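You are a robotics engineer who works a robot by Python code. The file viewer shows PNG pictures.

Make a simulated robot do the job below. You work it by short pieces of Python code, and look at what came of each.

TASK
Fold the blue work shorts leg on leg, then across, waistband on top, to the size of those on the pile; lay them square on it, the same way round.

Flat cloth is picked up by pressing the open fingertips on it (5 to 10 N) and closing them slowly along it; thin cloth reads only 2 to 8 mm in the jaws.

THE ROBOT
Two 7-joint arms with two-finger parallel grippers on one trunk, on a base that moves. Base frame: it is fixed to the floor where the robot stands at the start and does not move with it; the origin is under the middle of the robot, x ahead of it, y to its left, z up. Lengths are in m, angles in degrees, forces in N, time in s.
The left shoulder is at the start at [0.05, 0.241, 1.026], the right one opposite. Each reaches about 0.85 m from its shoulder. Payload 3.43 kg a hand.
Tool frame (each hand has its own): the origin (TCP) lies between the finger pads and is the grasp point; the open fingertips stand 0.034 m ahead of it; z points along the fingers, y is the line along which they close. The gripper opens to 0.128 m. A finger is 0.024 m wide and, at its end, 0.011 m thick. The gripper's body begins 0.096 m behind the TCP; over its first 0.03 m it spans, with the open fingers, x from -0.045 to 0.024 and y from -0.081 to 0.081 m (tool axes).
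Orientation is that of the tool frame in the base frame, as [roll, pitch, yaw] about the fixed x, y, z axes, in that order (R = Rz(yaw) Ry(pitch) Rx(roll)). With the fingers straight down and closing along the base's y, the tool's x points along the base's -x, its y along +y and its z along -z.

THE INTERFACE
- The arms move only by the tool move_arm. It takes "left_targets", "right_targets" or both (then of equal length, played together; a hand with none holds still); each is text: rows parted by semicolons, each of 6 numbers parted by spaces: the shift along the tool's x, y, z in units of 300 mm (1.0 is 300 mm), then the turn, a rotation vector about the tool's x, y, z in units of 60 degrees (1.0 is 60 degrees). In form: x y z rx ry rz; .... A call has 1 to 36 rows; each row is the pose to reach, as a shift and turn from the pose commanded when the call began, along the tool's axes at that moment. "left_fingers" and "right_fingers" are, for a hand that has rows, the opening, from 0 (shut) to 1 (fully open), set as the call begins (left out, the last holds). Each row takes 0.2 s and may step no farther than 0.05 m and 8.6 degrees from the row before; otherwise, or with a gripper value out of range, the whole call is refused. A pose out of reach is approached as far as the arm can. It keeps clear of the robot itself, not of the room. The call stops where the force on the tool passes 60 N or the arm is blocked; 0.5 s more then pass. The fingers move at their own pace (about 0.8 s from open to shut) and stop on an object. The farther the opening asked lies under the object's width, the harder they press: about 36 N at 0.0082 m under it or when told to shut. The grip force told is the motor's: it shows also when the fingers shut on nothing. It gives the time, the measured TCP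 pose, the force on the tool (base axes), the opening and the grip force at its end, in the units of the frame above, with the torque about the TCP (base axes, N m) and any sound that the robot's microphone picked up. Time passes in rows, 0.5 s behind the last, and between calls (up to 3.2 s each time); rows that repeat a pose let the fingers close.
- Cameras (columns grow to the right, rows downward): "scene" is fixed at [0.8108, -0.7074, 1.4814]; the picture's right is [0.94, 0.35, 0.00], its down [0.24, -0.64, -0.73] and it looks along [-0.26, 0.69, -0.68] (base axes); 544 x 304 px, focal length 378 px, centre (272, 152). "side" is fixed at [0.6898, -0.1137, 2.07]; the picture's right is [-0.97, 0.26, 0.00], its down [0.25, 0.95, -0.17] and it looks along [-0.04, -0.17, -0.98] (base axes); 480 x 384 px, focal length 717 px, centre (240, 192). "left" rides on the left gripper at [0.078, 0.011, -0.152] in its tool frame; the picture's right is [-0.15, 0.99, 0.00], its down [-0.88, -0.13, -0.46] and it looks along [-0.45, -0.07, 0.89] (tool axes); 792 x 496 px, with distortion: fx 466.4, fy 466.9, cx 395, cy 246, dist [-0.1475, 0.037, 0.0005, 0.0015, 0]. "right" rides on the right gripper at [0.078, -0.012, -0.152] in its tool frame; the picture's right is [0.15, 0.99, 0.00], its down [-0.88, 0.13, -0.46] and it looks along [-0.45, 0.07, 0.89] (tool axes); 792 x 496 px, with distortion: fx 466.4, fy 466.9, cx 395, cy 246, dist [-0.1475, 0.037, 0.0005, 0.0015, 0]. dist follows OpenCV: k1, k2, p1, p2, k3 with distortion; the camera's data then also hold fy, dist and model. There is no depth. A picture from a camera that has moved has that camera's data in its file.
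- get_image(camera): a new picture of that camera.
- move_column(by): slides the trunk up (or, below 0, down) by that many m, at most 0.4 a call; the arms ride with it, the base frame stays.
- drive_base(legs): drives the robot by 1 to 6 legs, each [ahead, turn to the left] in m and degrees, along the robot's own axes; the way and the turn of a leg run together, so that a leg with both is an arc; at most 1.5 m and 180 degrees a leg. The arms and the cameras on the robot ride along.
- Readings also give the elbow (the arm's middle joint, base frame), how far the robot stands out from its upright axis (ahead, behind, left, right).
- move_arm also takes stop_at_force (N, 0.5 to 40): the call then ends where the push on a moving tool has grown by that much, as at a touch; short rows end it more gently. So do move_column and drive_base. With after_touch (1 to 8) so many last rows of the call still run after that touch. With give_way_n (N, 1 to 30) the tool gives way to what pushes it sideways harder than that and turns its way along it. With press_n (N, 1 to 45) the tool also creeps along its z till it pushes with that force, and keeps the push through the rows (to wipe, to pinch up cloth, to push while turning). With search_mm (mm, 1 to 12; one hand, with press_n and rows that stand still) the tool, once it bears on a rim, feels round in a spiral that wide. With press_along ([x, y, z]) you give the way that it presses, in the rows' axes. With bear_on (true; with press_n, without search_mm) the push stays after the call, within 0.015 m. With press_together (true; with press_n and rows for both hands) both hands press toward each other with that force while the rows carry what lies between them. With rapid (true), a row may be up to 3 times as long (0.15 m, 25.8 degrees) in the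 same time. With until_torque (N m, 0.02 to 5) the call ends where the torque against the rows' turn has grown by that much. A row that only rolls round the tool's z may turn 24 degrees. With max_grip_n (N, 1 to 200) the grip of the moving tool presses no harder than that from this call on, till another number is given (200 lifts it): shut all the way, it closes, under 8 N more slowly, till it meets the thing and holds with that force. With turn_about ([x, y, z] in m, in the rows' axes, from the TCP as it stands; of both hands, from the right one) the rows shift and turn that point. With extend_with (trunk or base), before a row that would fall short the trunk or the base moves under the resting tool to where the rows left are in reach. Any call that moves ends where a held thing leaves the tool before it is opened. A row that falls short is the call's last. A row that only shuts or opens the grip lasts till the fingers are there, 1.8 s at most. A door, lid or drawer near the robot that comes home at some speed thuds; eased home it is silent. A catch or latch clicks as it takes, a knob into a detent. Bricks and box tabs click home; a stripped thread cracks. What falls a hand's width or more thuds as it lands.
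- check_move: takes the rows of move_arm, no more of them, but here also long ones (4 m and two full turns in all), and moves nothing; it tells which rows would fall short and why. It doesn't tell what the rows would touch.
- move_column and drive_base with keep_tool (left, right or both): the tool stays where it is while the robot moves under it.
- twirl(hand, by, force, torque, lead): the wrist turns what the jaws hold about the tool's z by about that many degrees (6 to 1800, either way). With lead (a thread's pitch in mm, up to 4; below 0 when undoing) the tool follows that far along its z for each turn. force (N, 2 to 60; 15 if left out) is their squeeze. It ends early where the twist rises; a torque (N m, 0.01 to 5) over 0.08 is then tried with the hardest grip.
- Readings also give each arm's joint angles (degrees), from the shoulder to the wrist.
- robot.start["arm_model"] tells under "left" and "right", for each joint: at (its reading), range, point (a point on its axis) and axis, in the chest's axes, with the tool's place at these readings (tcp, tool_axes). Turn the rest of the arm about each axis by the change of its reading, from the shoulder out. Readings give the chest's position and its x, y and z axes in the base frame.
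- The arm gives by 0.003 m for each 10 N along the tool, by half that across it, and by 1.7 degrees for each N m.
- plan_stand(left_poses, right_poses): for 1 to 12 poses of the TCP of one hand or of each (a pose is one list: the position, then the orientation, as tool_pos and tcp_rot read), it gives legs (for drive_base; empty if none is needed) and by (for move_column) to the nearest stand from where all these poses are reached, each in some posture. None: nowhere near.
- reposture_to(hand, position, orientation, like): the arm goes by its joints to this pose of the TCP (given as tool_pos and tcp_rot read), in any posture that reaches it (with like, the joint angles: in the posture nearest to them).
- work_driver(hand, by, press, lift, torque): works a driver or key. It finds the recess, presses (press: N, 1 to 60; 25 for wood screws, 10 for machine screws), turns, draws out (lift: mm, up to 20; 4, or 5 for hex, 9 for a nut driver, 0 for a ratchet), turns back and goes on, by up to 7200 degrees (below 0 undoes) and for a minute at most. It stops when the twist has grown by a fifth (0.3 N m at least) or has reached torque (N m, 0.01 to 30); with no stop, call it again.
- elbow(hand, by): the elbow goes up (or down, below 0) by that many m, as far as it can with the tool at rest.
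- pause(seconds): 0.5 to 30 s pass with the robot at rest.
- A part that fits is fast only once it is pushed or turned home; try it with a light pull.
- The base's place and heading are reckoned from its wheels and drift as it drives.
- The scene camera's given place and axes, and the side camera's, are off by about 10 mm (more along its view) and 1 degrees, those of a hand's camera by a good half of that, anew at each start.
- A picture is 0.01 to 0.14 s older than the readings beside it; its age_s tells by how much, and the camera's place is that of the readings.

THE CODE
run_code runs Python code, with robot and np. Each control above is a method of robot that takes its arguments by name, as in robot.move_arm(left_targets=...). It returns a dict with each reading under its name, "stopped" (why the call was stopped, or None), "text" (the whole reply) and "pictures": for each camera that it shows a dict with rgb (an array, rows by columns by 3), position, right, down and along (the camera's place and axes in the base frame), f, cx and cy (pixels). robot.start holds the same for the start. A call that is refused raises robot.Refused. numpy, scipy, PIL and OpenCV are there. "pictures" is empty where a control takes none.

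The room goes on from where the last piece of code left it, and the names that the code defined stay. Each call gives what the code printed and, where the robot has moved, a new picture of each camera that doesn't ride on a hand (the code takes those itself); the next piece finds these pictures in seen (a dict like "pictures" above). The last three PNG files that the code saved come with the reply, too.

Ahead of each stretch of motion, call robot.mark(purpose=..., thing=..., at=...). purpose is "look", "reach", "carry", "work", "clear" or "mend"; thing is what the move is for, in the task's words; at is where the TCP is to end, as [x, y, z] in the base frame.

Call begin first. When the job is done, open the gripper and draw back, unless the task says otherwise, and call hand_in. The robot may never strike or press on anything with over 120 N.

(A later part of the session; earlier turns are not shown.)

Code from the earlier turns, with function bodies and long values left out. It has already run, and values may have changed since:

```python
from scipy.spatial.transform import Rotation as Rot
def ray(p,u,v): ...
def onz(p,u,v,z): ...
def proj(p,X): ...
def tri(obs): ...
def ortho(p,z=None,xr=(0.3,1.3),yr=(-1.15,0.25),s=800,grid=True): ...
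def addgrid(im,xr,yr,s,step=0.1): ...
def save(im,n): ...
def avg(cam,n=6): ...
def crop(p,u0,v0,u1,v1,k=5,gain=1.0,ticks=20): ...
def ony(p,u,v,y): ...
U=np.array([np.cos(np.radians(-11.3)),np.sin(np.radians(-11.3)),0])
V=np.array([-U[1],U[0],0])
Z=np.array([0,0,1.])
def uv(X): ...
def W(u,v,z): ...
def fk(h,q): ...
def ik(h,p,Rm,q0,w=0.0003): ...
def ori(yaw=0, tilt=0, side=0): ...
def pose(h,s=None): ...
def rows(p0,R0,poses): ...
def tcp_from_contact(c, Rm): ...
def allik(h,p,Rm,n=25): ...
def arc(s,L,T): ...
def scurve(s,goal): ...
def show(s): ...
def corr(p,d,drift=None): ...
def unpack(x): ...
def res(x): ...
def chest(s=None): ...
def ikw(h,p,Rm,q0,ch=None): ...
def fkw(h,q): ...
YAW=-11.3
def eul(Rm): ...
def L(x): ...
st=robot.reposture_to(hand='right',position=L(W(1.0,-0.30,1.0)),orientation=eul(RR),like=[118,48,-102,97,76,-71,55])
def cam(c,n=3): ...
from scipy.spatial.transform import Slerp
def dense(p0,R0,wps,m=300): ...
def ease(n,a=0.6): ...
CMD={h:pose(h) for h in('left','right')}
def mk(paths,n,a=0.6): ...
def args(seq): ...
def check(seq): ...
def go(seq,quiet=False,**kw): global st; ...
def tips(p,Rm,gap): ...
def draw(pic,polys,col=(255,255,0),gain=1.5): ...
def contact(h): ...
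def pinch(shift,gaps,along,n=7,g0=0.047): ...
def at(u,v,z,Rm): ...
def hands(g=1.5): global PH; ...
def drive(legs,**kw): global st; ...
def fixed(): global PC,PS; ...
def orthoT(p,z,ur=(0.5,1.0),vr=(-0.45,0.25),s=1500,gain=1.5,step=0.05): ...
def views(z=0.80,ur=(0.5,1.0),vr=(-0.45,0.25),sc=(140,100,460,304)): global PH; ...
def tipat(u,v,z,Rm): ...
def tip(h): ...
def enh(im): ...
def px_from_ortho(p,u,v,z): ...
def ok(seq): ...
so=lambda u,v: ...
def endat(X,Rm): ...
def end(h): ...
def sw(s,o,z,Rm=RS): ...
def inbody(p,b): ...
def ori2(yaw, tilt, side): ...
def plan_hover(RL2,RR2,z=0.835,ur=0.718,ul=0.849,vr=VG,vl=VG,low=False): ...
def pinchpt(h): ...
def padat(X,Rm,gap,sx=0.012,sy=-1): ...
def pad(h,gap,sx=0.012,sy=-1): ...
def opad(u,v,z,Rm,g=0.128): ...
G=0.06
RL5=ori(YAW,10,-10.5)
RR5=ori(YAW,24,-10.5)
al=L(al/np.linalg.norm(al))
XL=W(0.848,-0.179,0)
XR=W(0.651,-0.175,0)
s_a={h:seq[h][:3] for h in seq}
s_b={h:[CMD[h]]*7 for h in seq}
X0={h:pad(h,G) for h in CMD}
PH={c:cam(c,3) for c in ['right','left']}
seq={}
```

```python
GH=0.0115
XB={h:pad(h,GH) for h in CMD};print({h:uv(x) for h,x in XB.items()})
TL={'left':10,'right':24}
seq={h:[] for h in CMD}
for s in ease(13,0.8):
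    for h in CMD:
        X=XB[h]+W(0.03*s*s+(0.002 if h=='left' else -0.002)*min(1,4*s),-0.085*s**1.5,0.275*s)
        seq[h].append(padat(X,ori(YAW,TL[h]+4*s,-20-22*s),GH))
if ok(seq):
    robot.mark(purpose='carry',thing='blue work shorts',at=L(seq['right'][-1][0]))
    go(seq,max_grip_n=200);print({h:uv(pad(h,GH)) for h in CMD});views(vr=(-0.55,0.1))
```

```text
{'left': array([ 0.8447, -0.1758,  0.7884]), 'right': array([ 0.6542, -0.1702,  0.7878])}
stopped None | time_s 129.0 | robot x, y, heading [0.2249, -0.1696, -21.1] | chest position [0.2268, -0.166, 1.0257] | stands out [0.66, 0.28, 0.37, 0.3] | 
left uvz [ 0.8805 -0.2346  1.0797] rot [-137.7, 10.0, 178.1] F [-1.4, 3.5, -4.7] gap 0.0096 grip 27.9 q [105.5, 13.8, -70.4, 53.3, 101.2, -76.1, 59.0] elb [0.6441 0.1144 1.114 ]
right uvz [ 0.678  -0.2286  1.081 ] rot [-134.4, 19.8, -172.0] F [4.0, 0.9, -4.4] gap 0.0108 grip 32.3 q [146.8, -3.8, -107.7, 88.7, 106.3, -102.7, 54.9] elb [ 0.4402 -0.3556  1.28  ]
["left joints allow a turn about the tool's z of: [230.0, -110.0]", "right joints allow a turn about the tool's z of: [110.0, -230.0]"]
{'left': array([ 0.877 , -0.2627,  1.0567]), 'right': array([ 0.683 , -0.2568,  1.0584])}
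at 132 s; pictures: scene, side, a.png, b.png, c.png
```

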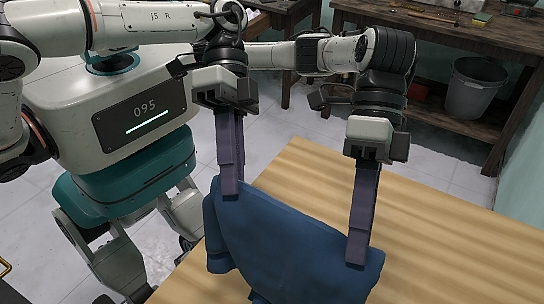

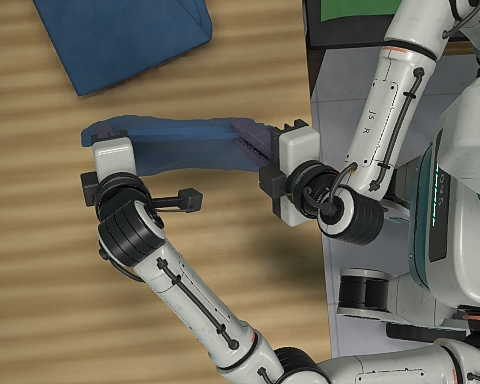

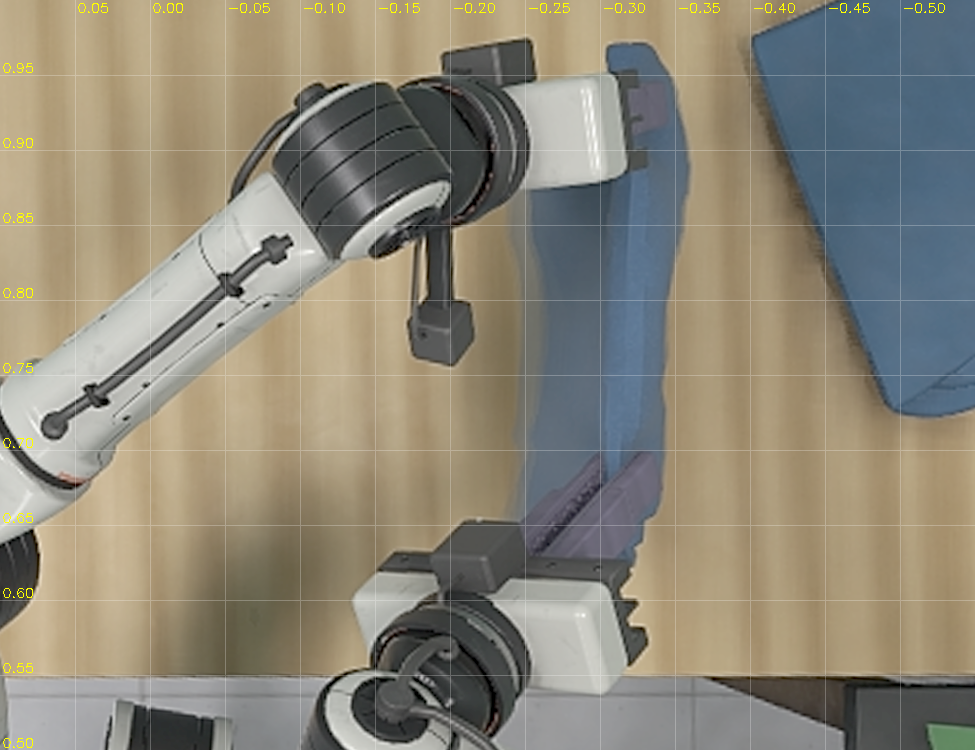

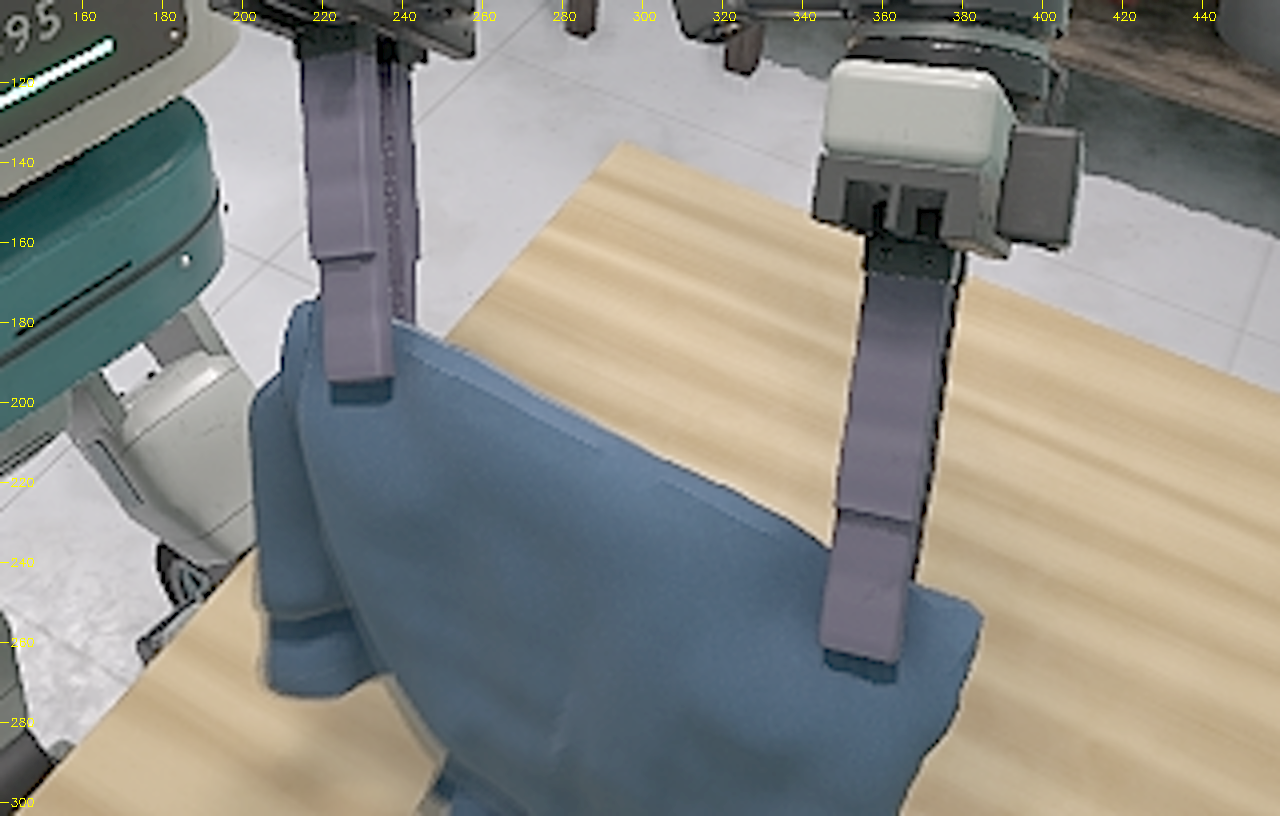

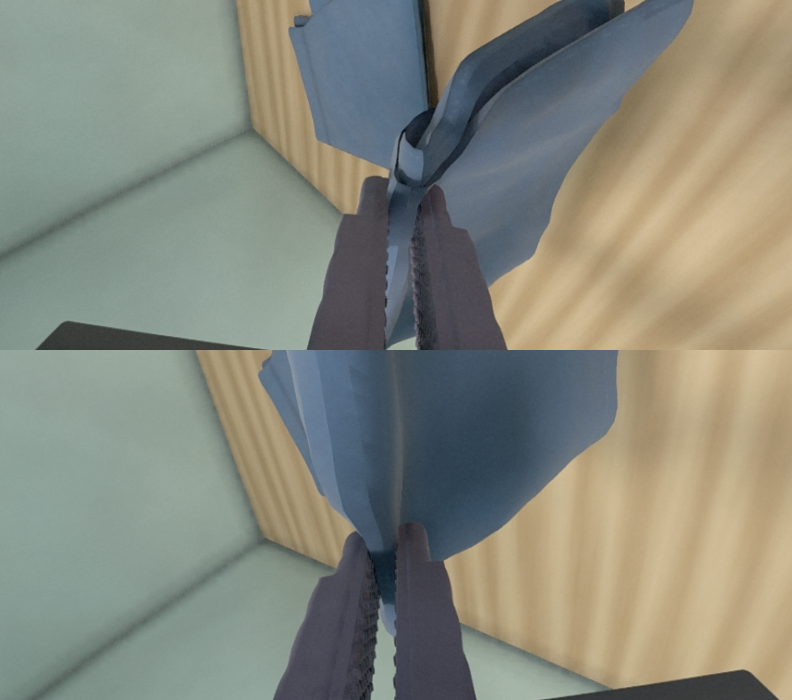

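```python
PS=cam('side',3);PC=cam('scene',3);PH={c:cam(c,3) for c in ['right','left']}
save(crop(PS,70,100,320,200,5,1.8,10),'a.png');save(crop(PC,190,160,400,304,5,1.8,10),'b.png');save(crop(PH['right'],360,0,740,340,3,1.8),'c.png')
r=robot.pause(seconds=0.5) if False else None
```

```text
at 132 s; pictures: a.png, b.png, c.png
```

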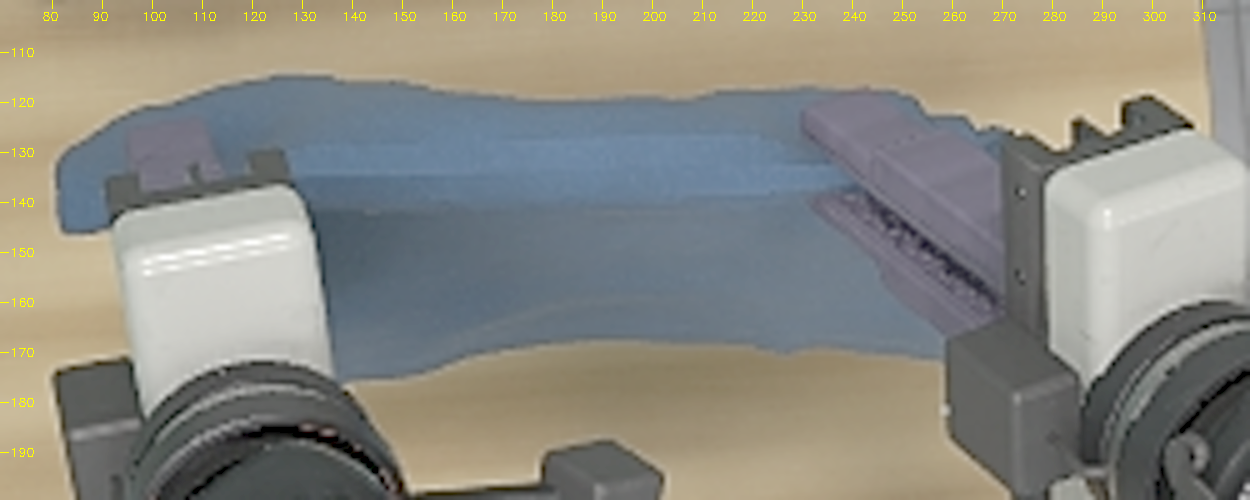

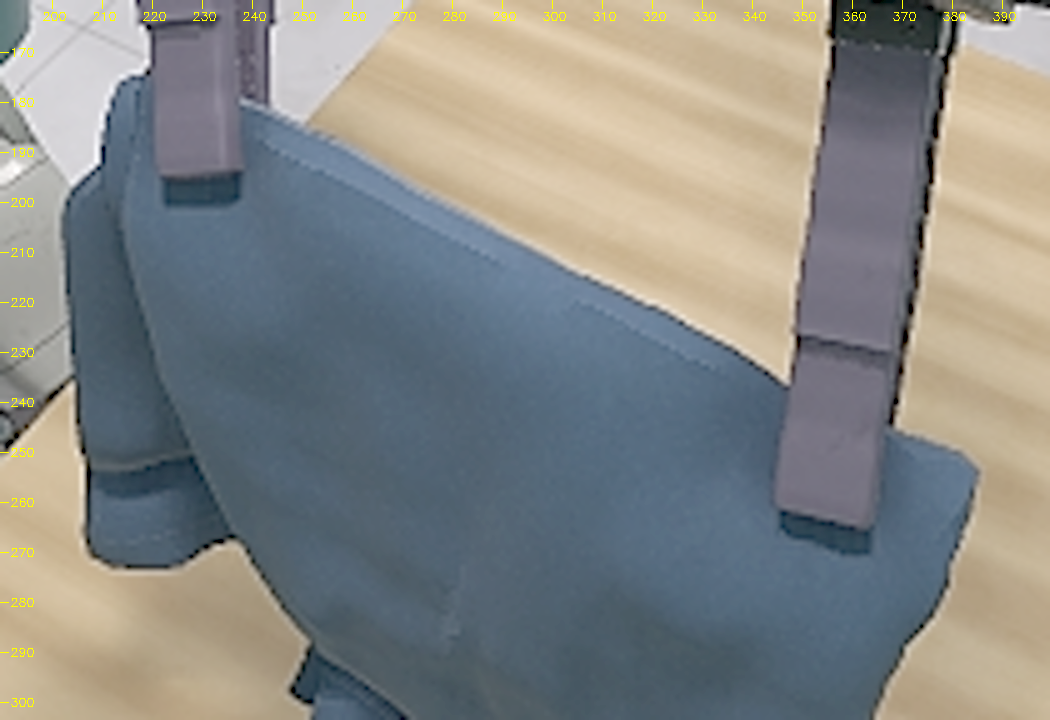

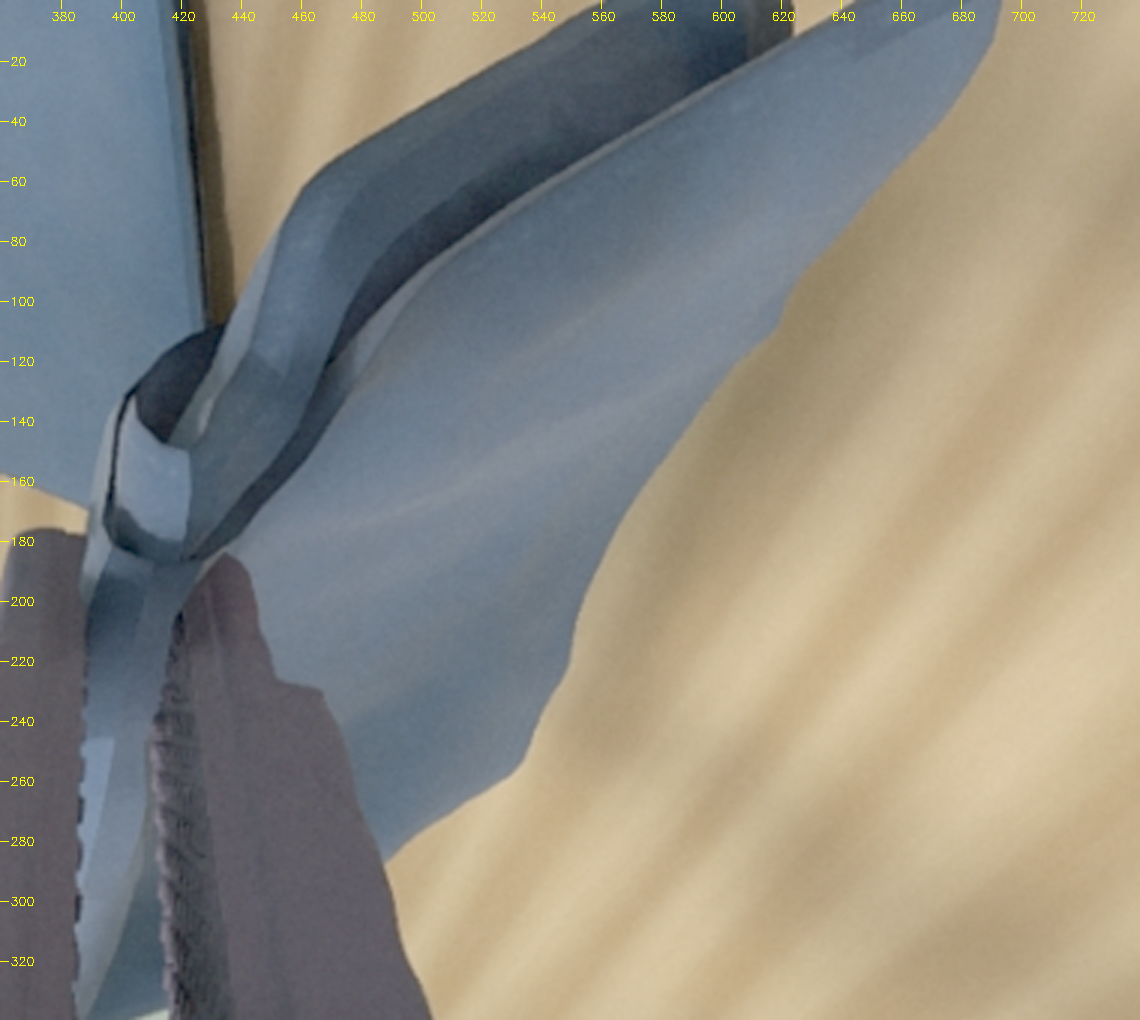

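```python
Rc=PH['right']
print(uv(tri([(PC,208,271),(Rc,692,5)])[0]),tri([(PC,208,271),(Rc,692,5)])[1])
print(uv(tri([(PC,207,254),(Rc,622,-5)])[0]),tri([(PC,207,254),(Rc,622,-5)])[1])
print(uv(tri([(PS,133,176),(Rc,535,255)])[0]),tri([(PS,133,176),(Rc,535,255)])[1])
def onu(p,a,b,u):
    o,d=ray(p,a,b);return uv(o+d*(u-o@U)/(d@U))
print(onu(PC,248,298,0.72),onu(PC,248,298,0.735))
PA=22.0
AH=W(np.cos(np.radians(PA)),np.sin(np.radians(PA)),0);BH=W(np.sin(np.radians(PA)),-np.cos(np.radians(PA)),0);OP=W(0.975,-0.400,0.804)
AA={'left':-0.041,'right':-0.235};DB={'left':0.002,'right':-0.002}
def lay(h,b,hh,lean,tilt): return padat(OP+AH*AA[h]+BH*(b+DB[h])+hh*Z,ori(YAW+PA,tilt,-lean),GH)
KEY=[(0.30,0.245,66,20,38),(0.315,0.20,66,20,38),(0.285,0.15,58,19,37),(0.245,0.128,50,17,34),(0.18,0.112,42,14,30),(0.12,0.075,34,12,27),(0.075,0.04,30,10,24),(0.046,0.014,28,10,24)]
for B2 in ((0.315,-0.21,-52),(0.315,-0.21,-48)):
    ch=(W(B2[0],B2[1],1.026),Rot.from_euler('z',YAW+B2[2],degrees=True).as_matrix())
    for h in CMD:
        q=np.array(st[h+'_joint angles'],float)
        for k in KEY:
            p,Rm=lay(h,k[0],k[1],k[2],k[3 if h=='left' else 4])
            q,e,er,pts=ikw(h,p,Rm,q,ch);print(B2[2],h,k[:2],q.round(0),round(e,3),'elb',uv(pts[3]).round(2),'wr',uv(pts[5]).round(2))
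```

```text
[ 0.6348 -0.2488  0.8129] [array([ 9.3, -3.5]), array([-10.8, -27.6])]
[ 0.6354 -0.2618  0.8806] [array([ 2.5, -0.7]), array([-2.8, -7.6])]
[ 0.8682 -0.2244  0.8763] [array([0.2, 1.7]), array([-2.7, -1.5])]
[ 0.72   -0.2661  0.8064] [ 0.735  -0.284   0.8526]
-52 left (0.3, 0.245) [ 94.  31. -71.  60.  42. -53. 122.] 0.0 elb [ 0.82 -0.23  1.05] wr [ 0.89 -0.51  1.15]
-52 left (0.315, 0.2) [ 90.  29. -72.  57.  39. -49. 125.] 0.0 elb [ 0.81 -0.24  1.03] wr [ 0.89 -0.52  1.1 ]
-52 left (0.285, 0.15) [ 88.  34. -73.  64.  44. -55. 122.] 0.0 elb [ 0.82 -0.22  1.02] wr [ 0.89 -0.5   1.09]
-52 left (0.245, 0.128) [ 88.  38. -73.  69.  51. -62. 116.] 0.0 elb [ 0.83 -0.19  1.02] wr [ 0.89 -0.48  1.1 ]
-52 left (0.18, 0.112) [ 89.  46. -73.  80.  60. -71. 113.] 0.0 elb [ 0.84 -0.15  1.03] wr [ 0.89 -0.44  1.11]
-52 left (0.12, 0.075) [ 87.  53. -73.  88.  65. -77. 112.] 0.0 elb [ 0.85 -0.11  1.02] wr [ 0.88 -0.4   1.1 ]
-52 left (0.075, 0.04) [ 84.  60. -74.  95.  69. -77. 112.] 0.0 elb [ 0.85 -0.08  1.01] wr [ 0.88 -0.37  1.07]
-52 left (0.046, 0.014) [ 82.  64. -75. 100.  68. -76. 113.] 0.0 elb [ 0.84 -0.06  1.01] wr [ 0.87 -0.35  1.05]
-52 right (0.3, 0.245) [ 120.   -4. -126.   57.   71.  -23.   -5.] 0.0 elb [ 0.35 -0.59  1.17] wr [ 0.65 -0.63  1.13]
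-52 right (0.315, 0.2) [ 114.   -4. -126.   55.   61.  -21.    2.] 0.0 elb [ 0.36 -0.6   1.14] wr [ 0.65 -0.65  1.09]
-52 right (0.285, 0.15) [ 114.   -3. -125.   61.   65.  -24.    4.] 0.0 elb [ 0.36 -0.6   1.14] wr [ 0.65 -0.63  1.07]
-52 right (0.245, 0.128) [ 115.   -3. -122.   65.   75.  -31.    2.] 0.0 elb [ 0.36 -0.6   1.15] wr [ 0.65 -0.6   1.08]
-52 right (0.18, 0.112) [ 119.   -5. -119.   72.   82.  -40.    5.] 0.0 elb [ 0.36 -0.59  1.17] wr [ 0.65 -0.55  1.09]
-52 right (0.12, 0.075) [ 119.   -7. -117.   77.   87.  -45.   10.] 0.0 elb [ 0.37 -0.58  1.17] wr [ 0.64 -0.51  1.08]
-52 right (0.075, 0.04) [ 119.  -10. -117.   79.   88.  -48.   16.] 0.0 elb [ 0.38 -0.57  1.16] wr [ 0.64 -0.47  1.06]
-52 right (0.046, 0.014) [ 118.  -11. -118.   83.   86.  -47.   22.] 0.0 elb [ 0.38 -0.56  1.16] wr [ 0.64 -0.45  1.04]
-48 left (0.3, 0.245) [ 96.  23. -75.  52.  46. -50. 121.] 0.0 elb [ 0.8  -0.23  1.06] wr [ 0.89 -0.51  1.15]
-48 left (0.315, 0.2) [ 92.  22. -76.  49.  43. -45. 123.] 0.0 elb [ 0.8  -0.24  1.04] wr [ 0.89 -0.52  1.1 ]
-48 left (0.285, 0.15) [ 90.  26. -77.  56.  47. -51. 120.] 0.0 elb [ 0.81 -0.22  1.03] wr [ 0.89 -0.5   1.09]
-48 left (0.245, 0.128) [ 91.  31. -77.  63.  54. -59. 115.] 0.0 elb [ 0.82 -0.2   1.03] wr [ 0.89 -0.48  1.1 ]
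-48 left (0.18, 0.112) [ 91.  40. -76.  75.  61. -68. 112.] 0.0 elb [ 0.83 -0.15  1.04] wr [ 0.89 -0.44  1.11]
-48 left (0.12, 0.075) [ 90.  47. -77.  83.  67. -74. 111.] 0.0 elb [ 0.84 -0.11  1.03] wr [ 0.88 -0.4   1.1 ]
-48 left (0.075, 0.04) [ 87.  53. -77.  91.  69. -75. 111.] 0.0 elb [ 0.84 -0.08  1.02] wr [ 0.88 -0.37  1.07]
-48 left (0.046, 0.014) [ 85.  57. -78.  96.  69. -75. 113.] 0.0 elb [ 0.84 -0.06  1.01] wr [ 0.87 -0.35  1.05]
-48 right (0.3, 0.245) [ 122.    2. -127.   64.   64.  -25.    3.] 0.0 elb [ 0.35 -0.61  1.18] wr [ 0.65 -0.63  1.13]
-48 right (0.315, 0.2) [ 116.    3. -127.   62.   54.  -24.    9.] 0.0 elb [ 0.36 -0.62  1.15] wr [ 0.65 -0.65  1.09]
-48 right (0.285, 0.15) [ 115.    3. -126.   67.   59.  -27.   11.] 0.0 elb [ 0.36 -0.62  1.15] wr [ 0.65 -0.63  1.07]
-48 right (0.245, 0.128) [ 117.    2. -124.   71.   70.  -33.    8.] 0.0 elb [ 0.36 -0.61  1.16] wr [ 0.65 -0.6   1.08]
-48 right (0.18, 0.112) [ 120.    0. -121.   77.   79.  -42.   10.] 0.0 elb [ 0.36 -0.6   1.17] wr [ 0.65 -0.55  1.09]
-48 right (0.12, 0.075) [ 120.   -2. -118.   81.   84.  -46.   14.] 0.0 elb [ 0.37 -0.59  1.17] wr [ 0.64 -0.51  1.08]
-48 right (0.075, 0.04) [ 119.   -5. -118.   84.   85.  -49.   20.] 0.0 elb [ 0.39 -0.58  1.17] wr [ 0.64 -0.47  1.06]
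-48 right (0.046, 0.014) [ 118.   -7. -119.   87.   83.  -48.   26.] 0.0 elb [ 0.39 -0.58  1.16] wr [ 0.64 -0.45  1.04]
at 132 s; pictures: none, as the robot has not moved
```

```python
for px in ((207.5,270),(207,254),(223,273),(236,267)):
    o,d=ray(PC,*px)
    for z in (0.92,0.90,0.88,0.86,0.84):
        X=o+d*(z-o[2])/d[2];print(px,uv(X),proj(Rc,X)[0].round(0),proj(PS,X)[0].round(0))
```

```text
(207.5, 270) [ 0.6725 -0.3057  0.92  ] [501.  25.] [245. 117.]
(207.5, 270) [ 0.663  -0.2978  0.9   ] [535.   9.] [251. 125.]
(207.5, 270) [ 0.6535 -0.2899  0.88  ] [568.  -6.] [257. 132.]
(207.5, 270) [ 0.6441 -0.2819  0.86  ] [600. -20.] [263. 139.]
(207.5, 270) [ 0.6346 -0.274   0.84  ] [631. -34.] [268. 146.]
(207, 254) [ 0.6525 -0.2824  0.92  ] [543.  12.] [258. 130.]
(207, 254) [ 0.6423 -0.2737  0.9   ] [581.  -5.] [265. 138.]
(207, 254) [ 0.6321 -0.265   0.88  ] [618. -21.] [271. 146.]
(207, 254) [ 0.6219 -0.2562  0.86  ] [653. -36.] [276. 153.]
(207, 254) [ 0.6117 -0.2475  0.84  ] [689. -52.] [282. 160.]
(223, 273) [ 0.6976 -0.2965  0.92  ] [501.  67.] [231. 124.]
(223, 273) [ 0.689  -0.2883  0.9   ] [533.  53.] [236. 131.]
(223, 273) [ 0.6804 -0.2801  0.88  ] [564.  40.] [242. 139.]
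(223, 273) [ 0.6718 -0.2718  0.86  ] [595.  27.] [247. 146.]
(223, 273) [ 0.6633 -0.2636  0.84  ] [624.  15.] [252. 153.]
(236, 267) [ 0.7093 -0.2764  0.92  ] [520.  98.] [224. 136.]
(236, 267) [ 0.7011 -0.2674  0.9   ] [552.  86.] [230. 144.]
(236, 267) [ 0.693  -0.2585  0.88  ] [583.  73.] [235. 151.]
(236, 267) [ 0.6848 -0.2495  0.86  ] [614.  61.] [240. 159.]
(236, 267) [ 0.6766 -0.2405  0.84  ] [644.  50.] [245. 166.]
at 132 s; pictures: none, as the robot has not moved
```

```python
def intool(h,p,a,b,y=0):
    t,Rm=pose(h);o,d=ray(p,a,b);o=Rm.T@(o-t);d=Rm.T@d;return o+d*(y-o[1])/d[1]
for h,pts in (('right',((217,174),(238,179.5),(260,188))),('left',((346,237),(368,245),(382,250),(330,228)))):
    for px in pts: print(h,px,intool(h,PC,*px))
print(intool('right',PC,229,194.5,-0.016),intool('left',PC,354,263.5,-0.016))
Lc=PH['left'];print(intool('left',Lc,390,283),proj(Lc,pad('left',GH))[0])
```

```text
right (217, 174) [ 0.0231  0.     -0.0032]
right (238, 179.5) [-0.012  -0.      0.0082]
right (260, 188) [-0.0466  0.      0.0235]
left (346, 237) [0.0129 0.     0.001 ]
left (368, 245) [-0.0156  0.      0.005 ]
left (382, 250) [-0.033   0.      0.0073]
left (330, 228) [ 0.0351  0.     -0.0061]
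[-0.0043 -0.016   0.0292] [-0.0042 -0.016   0.0277]
[ 0.0187  0.     -0.0521] [381.852  190.4652]
at 132 s; pictures: none, as the robot has not moved
```

```python
c1,A1=chest();B1=uv(c1);hd1=st['robot x, y, heading'][2]-YAW;print(B1,hd1)
TURN,FWD=-40.7,0.103
Rz=Rot.from_euler('z',TURN,degrees=True).as_matrix();c2=c1+Rz@A1[:,0]*FWD;print(uv(c2),hd1+TURN)
def back(pr):
    p,Rm=pr;q=Rz.T@(p-c2)+c1;return (q,Rz.T@Rm)
def K(h,k): return lay(h,k[0],k[1],k[2],k[3 if h=='left' else 4])
K0=(0.275,0.278,60,19,36)
pre={h:back(K(h,K0)) for h in CMD};print({h:uv(x[0]) for h,x in pre.items()})
def pairpath(goal,n,a=0.7):
    # rigid blend of the two grip points about their middle
    X0={h:CMD[h][0]+CMD[h][1]@np.array([0.012,-GH/2,0.034]) for h in CMD};X1={h:goal[h][0]+goal[h][1]@np.array([0.012,-GH/2,0.034]) for h in CMD}
    m0,m1=(X0['left']+X0['right'])/2,(X1['left']+X1['right'])/2;d0,d1=X0['left']-m0,X1['left']-m1
    a0,a1=np.arctan2(d0[1],d0[0]),np.arctan2(d1[1],d1[0]);out={h:[] for h in CMD}
    for s in ease(n,a):
        an=a0+(a1-a0)*s;r=np.hypot(*d0[:2])*(1-s)+np.hypot(*d1[:2])*s
        d=np.array([r*np.cos(an),r*np.sin(an),d0[2]*(1-s)+d1[2]*s]);m=m0+(m1-m0)*s
        for h,sg in(('left',1),('right',-1)):
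            Rm=Slerp([0,1],Rot.from_matrix([CMD[h][1],goal[h][1]]))(s).as_matrix()
            out[h].append(padat(m+sg*d,Rm,GH))
    return out
seq=pairpath(pre,17)
test={h:list(seq[h]) for h in CMD}
for k in KEY[:-1]+[(0.025,0.014,28,10,24)]:
    for h in CMD: test[h].append(back(K(h,k)))
print(robot.check_move(**{h+'_targets':rows(*CMD[h],test[h]) for h in CMD})['text'])
print(uv(onz(PH['right'],253,128,0.779)))
```

```text
[ 0.2549 -0.1183  1.0257] -9.8
[ 0.3201 -0.1981  1.0257] -50.5
{'left': array([1.0803, 0.0081, 1.0951]), 'right': array([ 0.984 , -0.1724,  1.0943])}
every row is in reach
[ 1.2486 -0.8997  0.779 ]
at 132 s; pictures: scene, side
```

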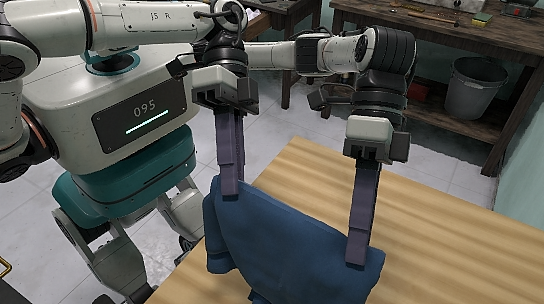

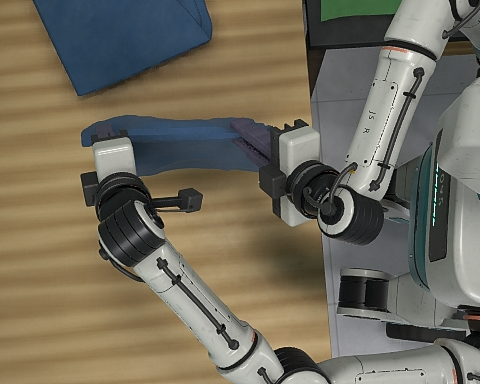

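```python
robot.mark(purpose='carry',thing='blue work shorts',at=L(K('right',K0)[0]))
go(seq)
PS=cam('side',1);PC=cam('scene',1);PH={c:cam(c,1) for c in ['right','left']}
save(crop(PC,330,120,544,304,5,1.8,10),'b.png');save(np.vstack([draw(PH['right'],[])[:350],draw(PH['left'],[])[:350]]),'c.png')
```

```text
stopped None | time_s 136.1 | robot x, y, heading [0.2249, -0.1696, -21.1] | chest position [0.227, -0.1659, 1.0261] | stands out [0.83, 0.28, 0.43, 0.3] | 
left uvz [1.0817 0.0057 1.0891] rot [-119.1, 9.5, -112.3] F [-2.2, -0.6, -3.9] gap 0.0092 grip 27.4 q [105.3, 26.9, -83.4, 53.0, 59.5, -56.6, 115.7] elb [0.6386 0.1827 1.104 ]
right uvz [ 0.9858 -0.1726  1.0878] rot [-115.6, 16.9, -96.7] F [3.3, 5.0, -2.3] gap 0.0098 grip 28.6 q [118.3, 1.1, -109.7, 56.0, 79.2, -37.3, -21.2] elb [ 0.5367 -0.3996  1.167 ]
["left joints allow a turn about the tool's z of: [290.0, -60.0]", "right joints allow a turn about the tool's z of: [200.0, -150.0]"]
at 137 s; pictures: scene, side, b.png, c.png
```

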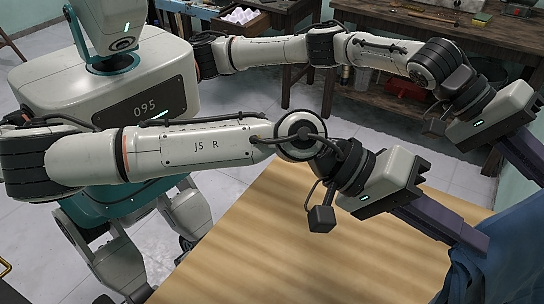

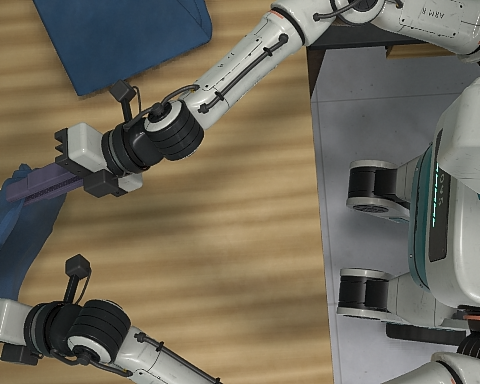

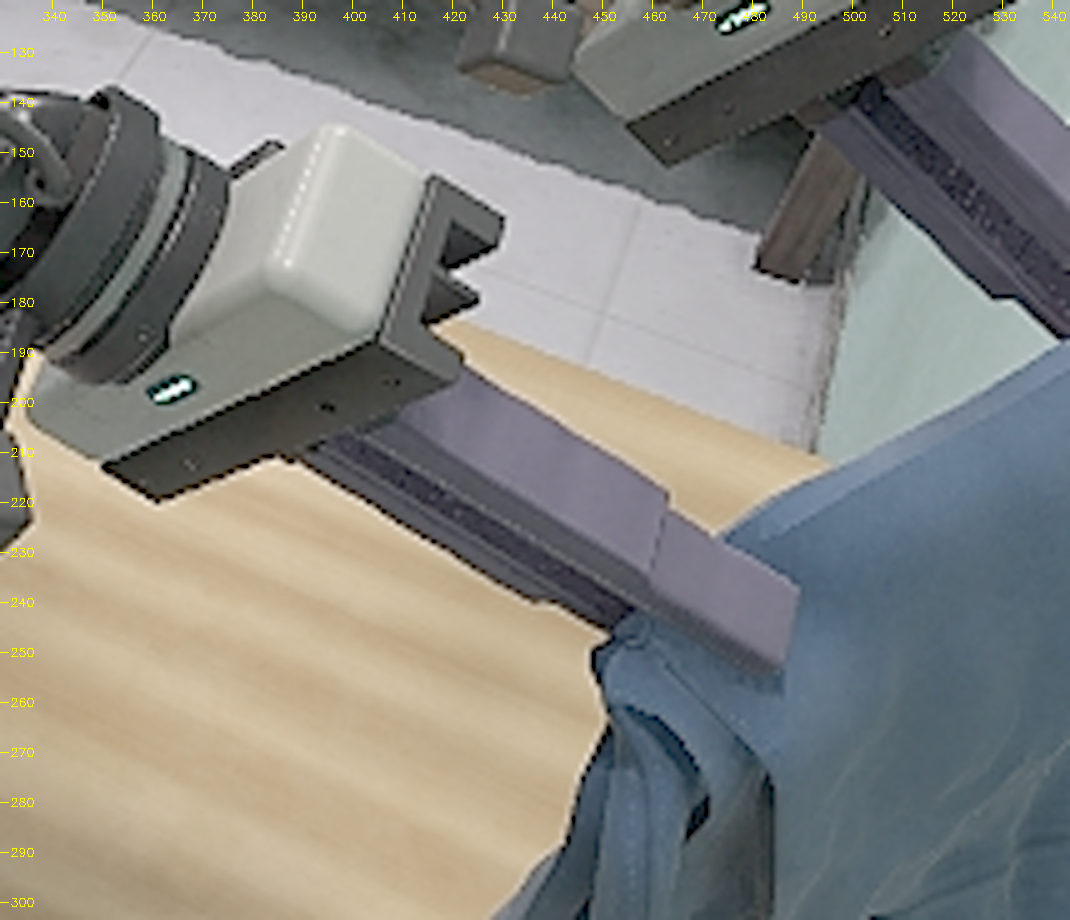

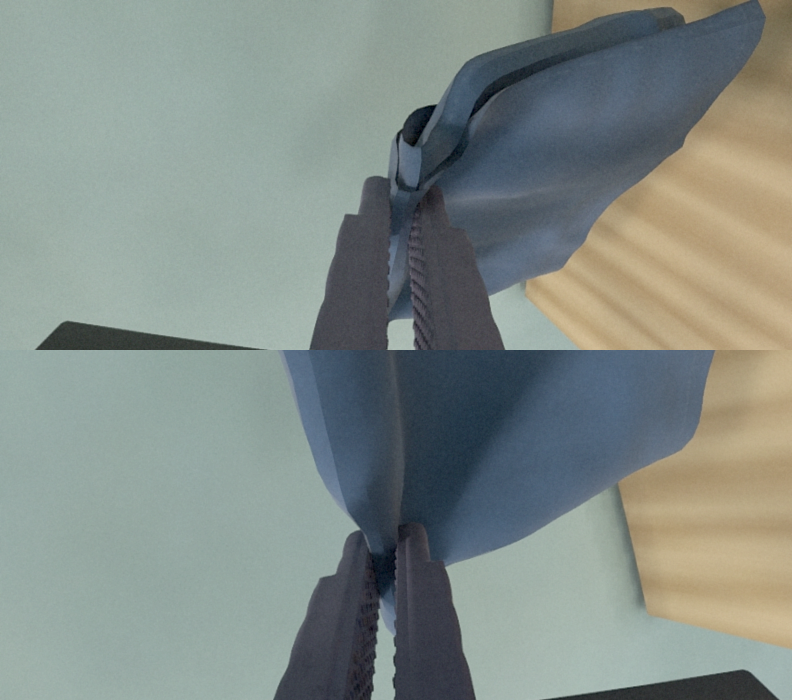

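```python
print(DB)
views(0.80,(0.5,1.25),(-0.85,0.25),(140,30,544,304))
def topile(X): 
    d=np.array(X)-OP; return np.round([d@AH,d@BH,d[2]],4)
# predict after drive
x,y,hd=st['robot x, y, heading']
def after(X,dth,fw):
    Rz=Rot.from_euler('z',dth,degrees=True).as_matrix()
    c=np.array([x,y,0]);h2=np.radians(hd+dth)
    return c+Rz@(np.array(X)-c)+fw*np.array([np.cos(h2),np.sin(h2),0])
for h in CMD:
    print(h,topile(pad(h,GH)),topile(after(pad(h,GH),-40.7,0.103)))
```

```text
{'left': 0.002, 'right': -0.002}
left [ 0.2727 -0.3101  0.2718] [-0.0407  0.2815  0.2718]
right [ 0.1243 -0.1886  0.2712] [-0.2325  0.2769  0.2712]
at 140 s; pictures: a.png, b.png, c.png
```

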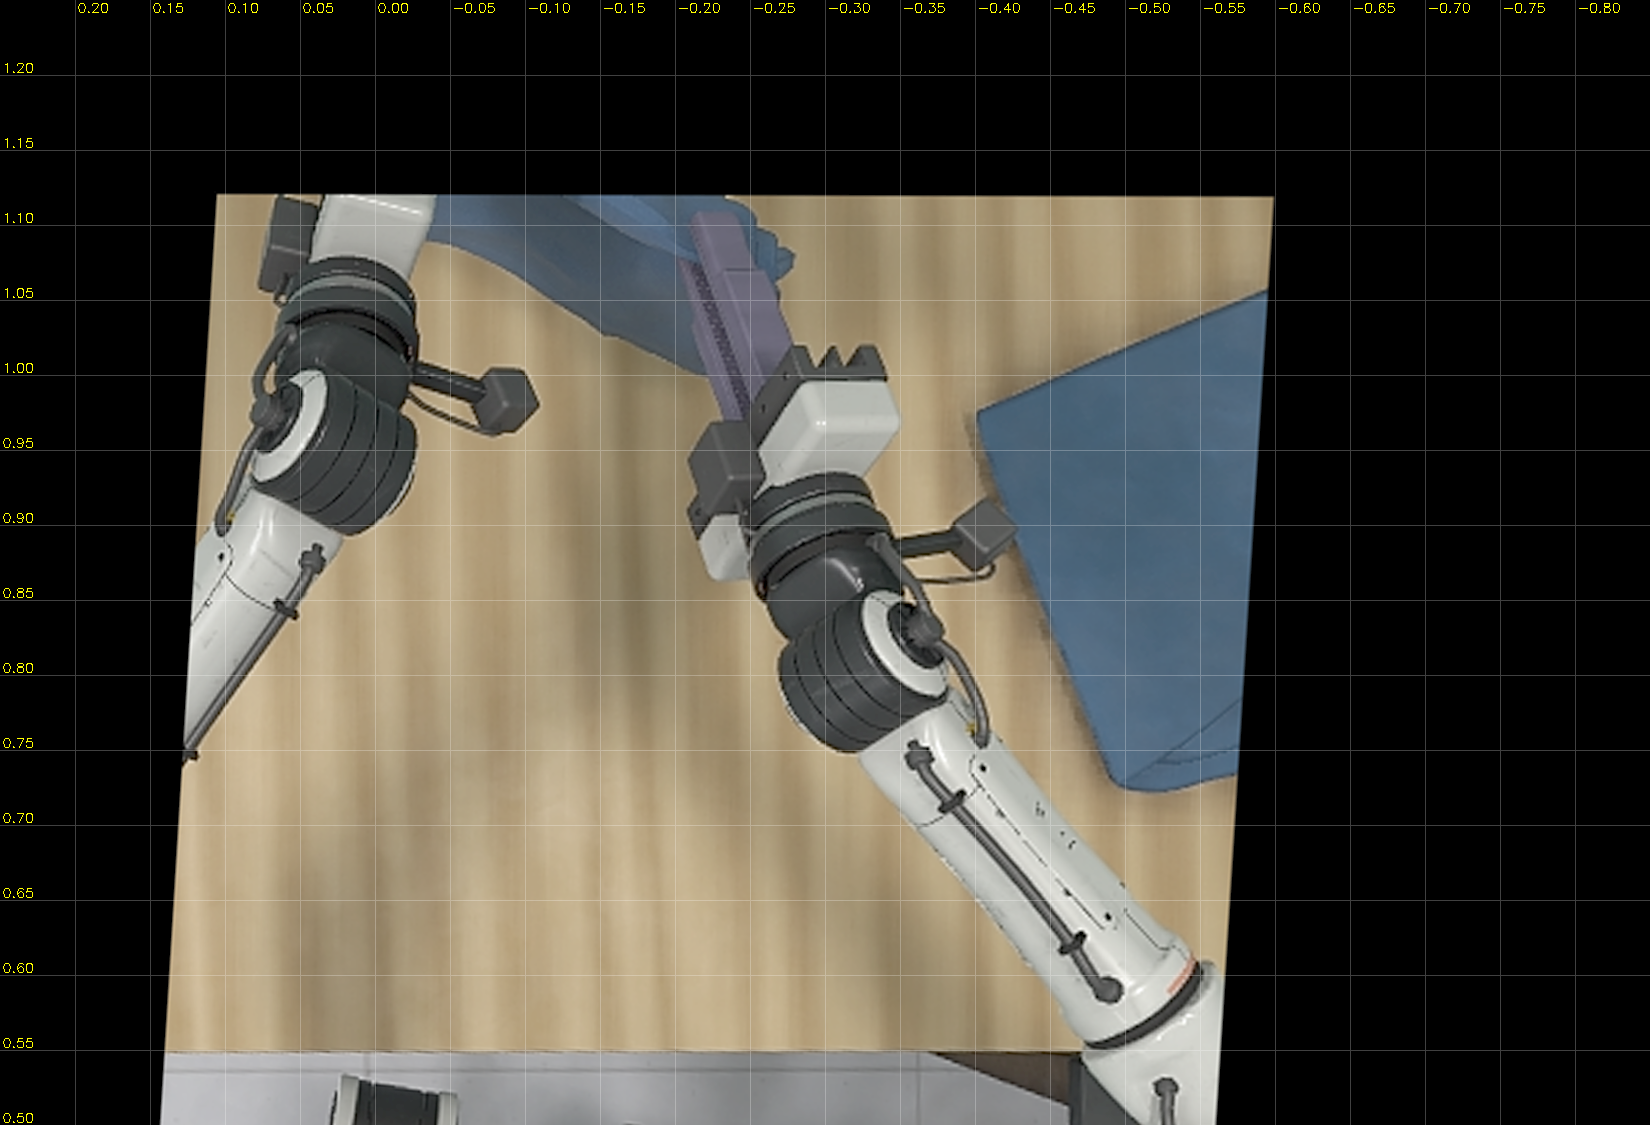

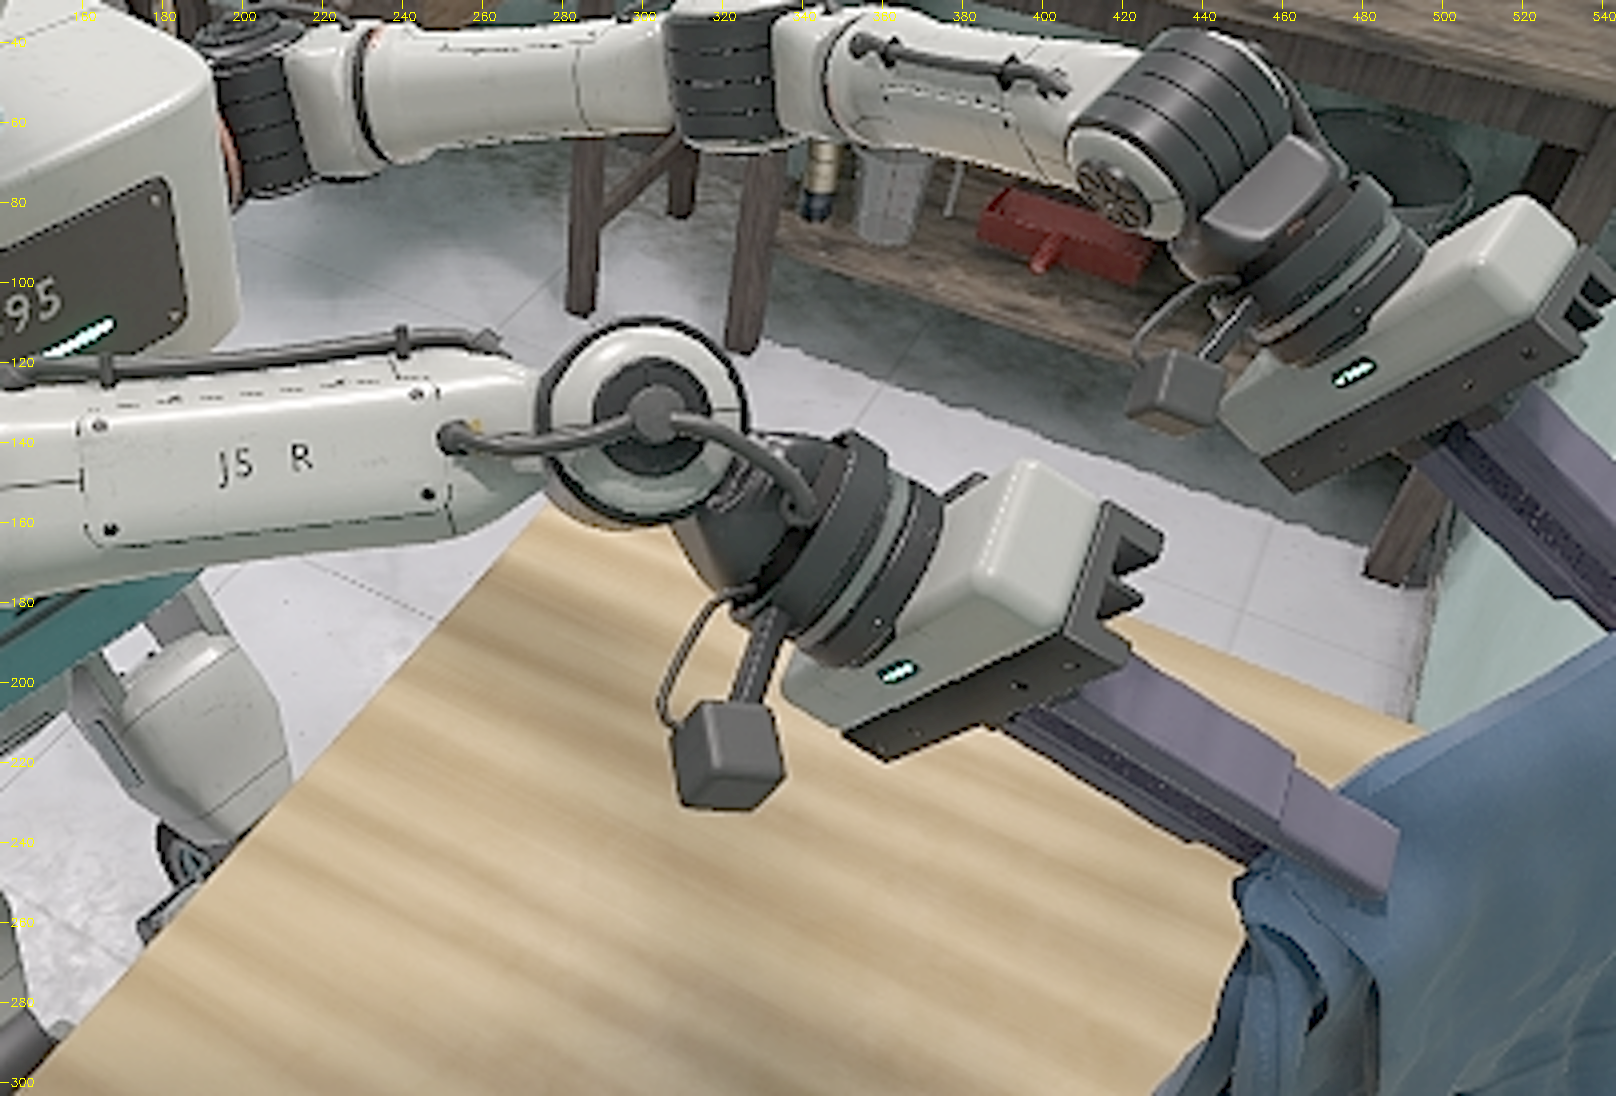

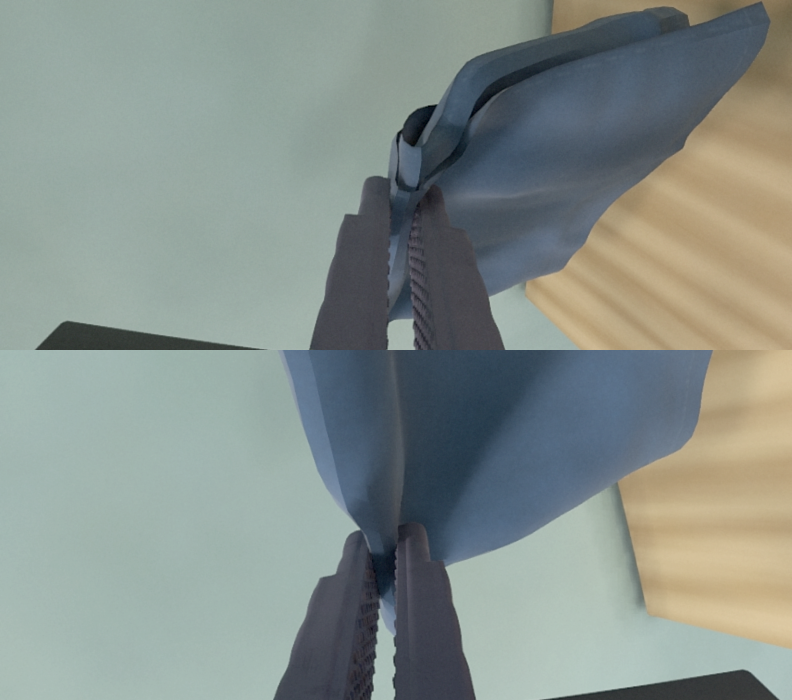

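```python
robot.mark(purpose='carry',thing='folded blue work shorts to the pile',at=L(K('right',(0.275,0.278,60,19,36))[0]))
drive([[0,-40.7],[0.103,0]])
for h in CMD: print(h,topile(pad(h,GH)))
views(0.804,(0.5,1.25),(-0.85,0.05),(140,30,544,304))
```

```text
stopped None | time_s 143.1 | robot x, y, heading [0.2717, -0.2541, -62.9] | chest position [0.2731, -0.2554, 1.0264] | stands out [0.83, 0.28, 0.43, 0.3] | 
left uvz [ 1.0199 -0.6505  1.0885] rot [-119.2, 9.4, -153.6] F [0.2, 0.7, -4.4] gap 0.0092 grip 26.2 q [106.1, 27.0, -85.2, 52.9, 60.7, -56.0, 116.2] elb [ 0.8034 -0.2229  1.107 ]
right uvz [ 0.8298 -0.7204  1.0871] rot [-115.7, 16.9, -138.1] F [7.0, 0.5, -3.8] gap 0.01 grip 29.4 q [118.2, 1.2, -109.7, 56.3, 79.0, -37.4, -21.0] elb [ 0.3421 -0.5945  1.167 ]
left [-0.053   0.283   0.2711]
right [-0.2449  0.2755  0.2705]
at 148 s; pictures: scene, side, a.png, b.png, c.png
```

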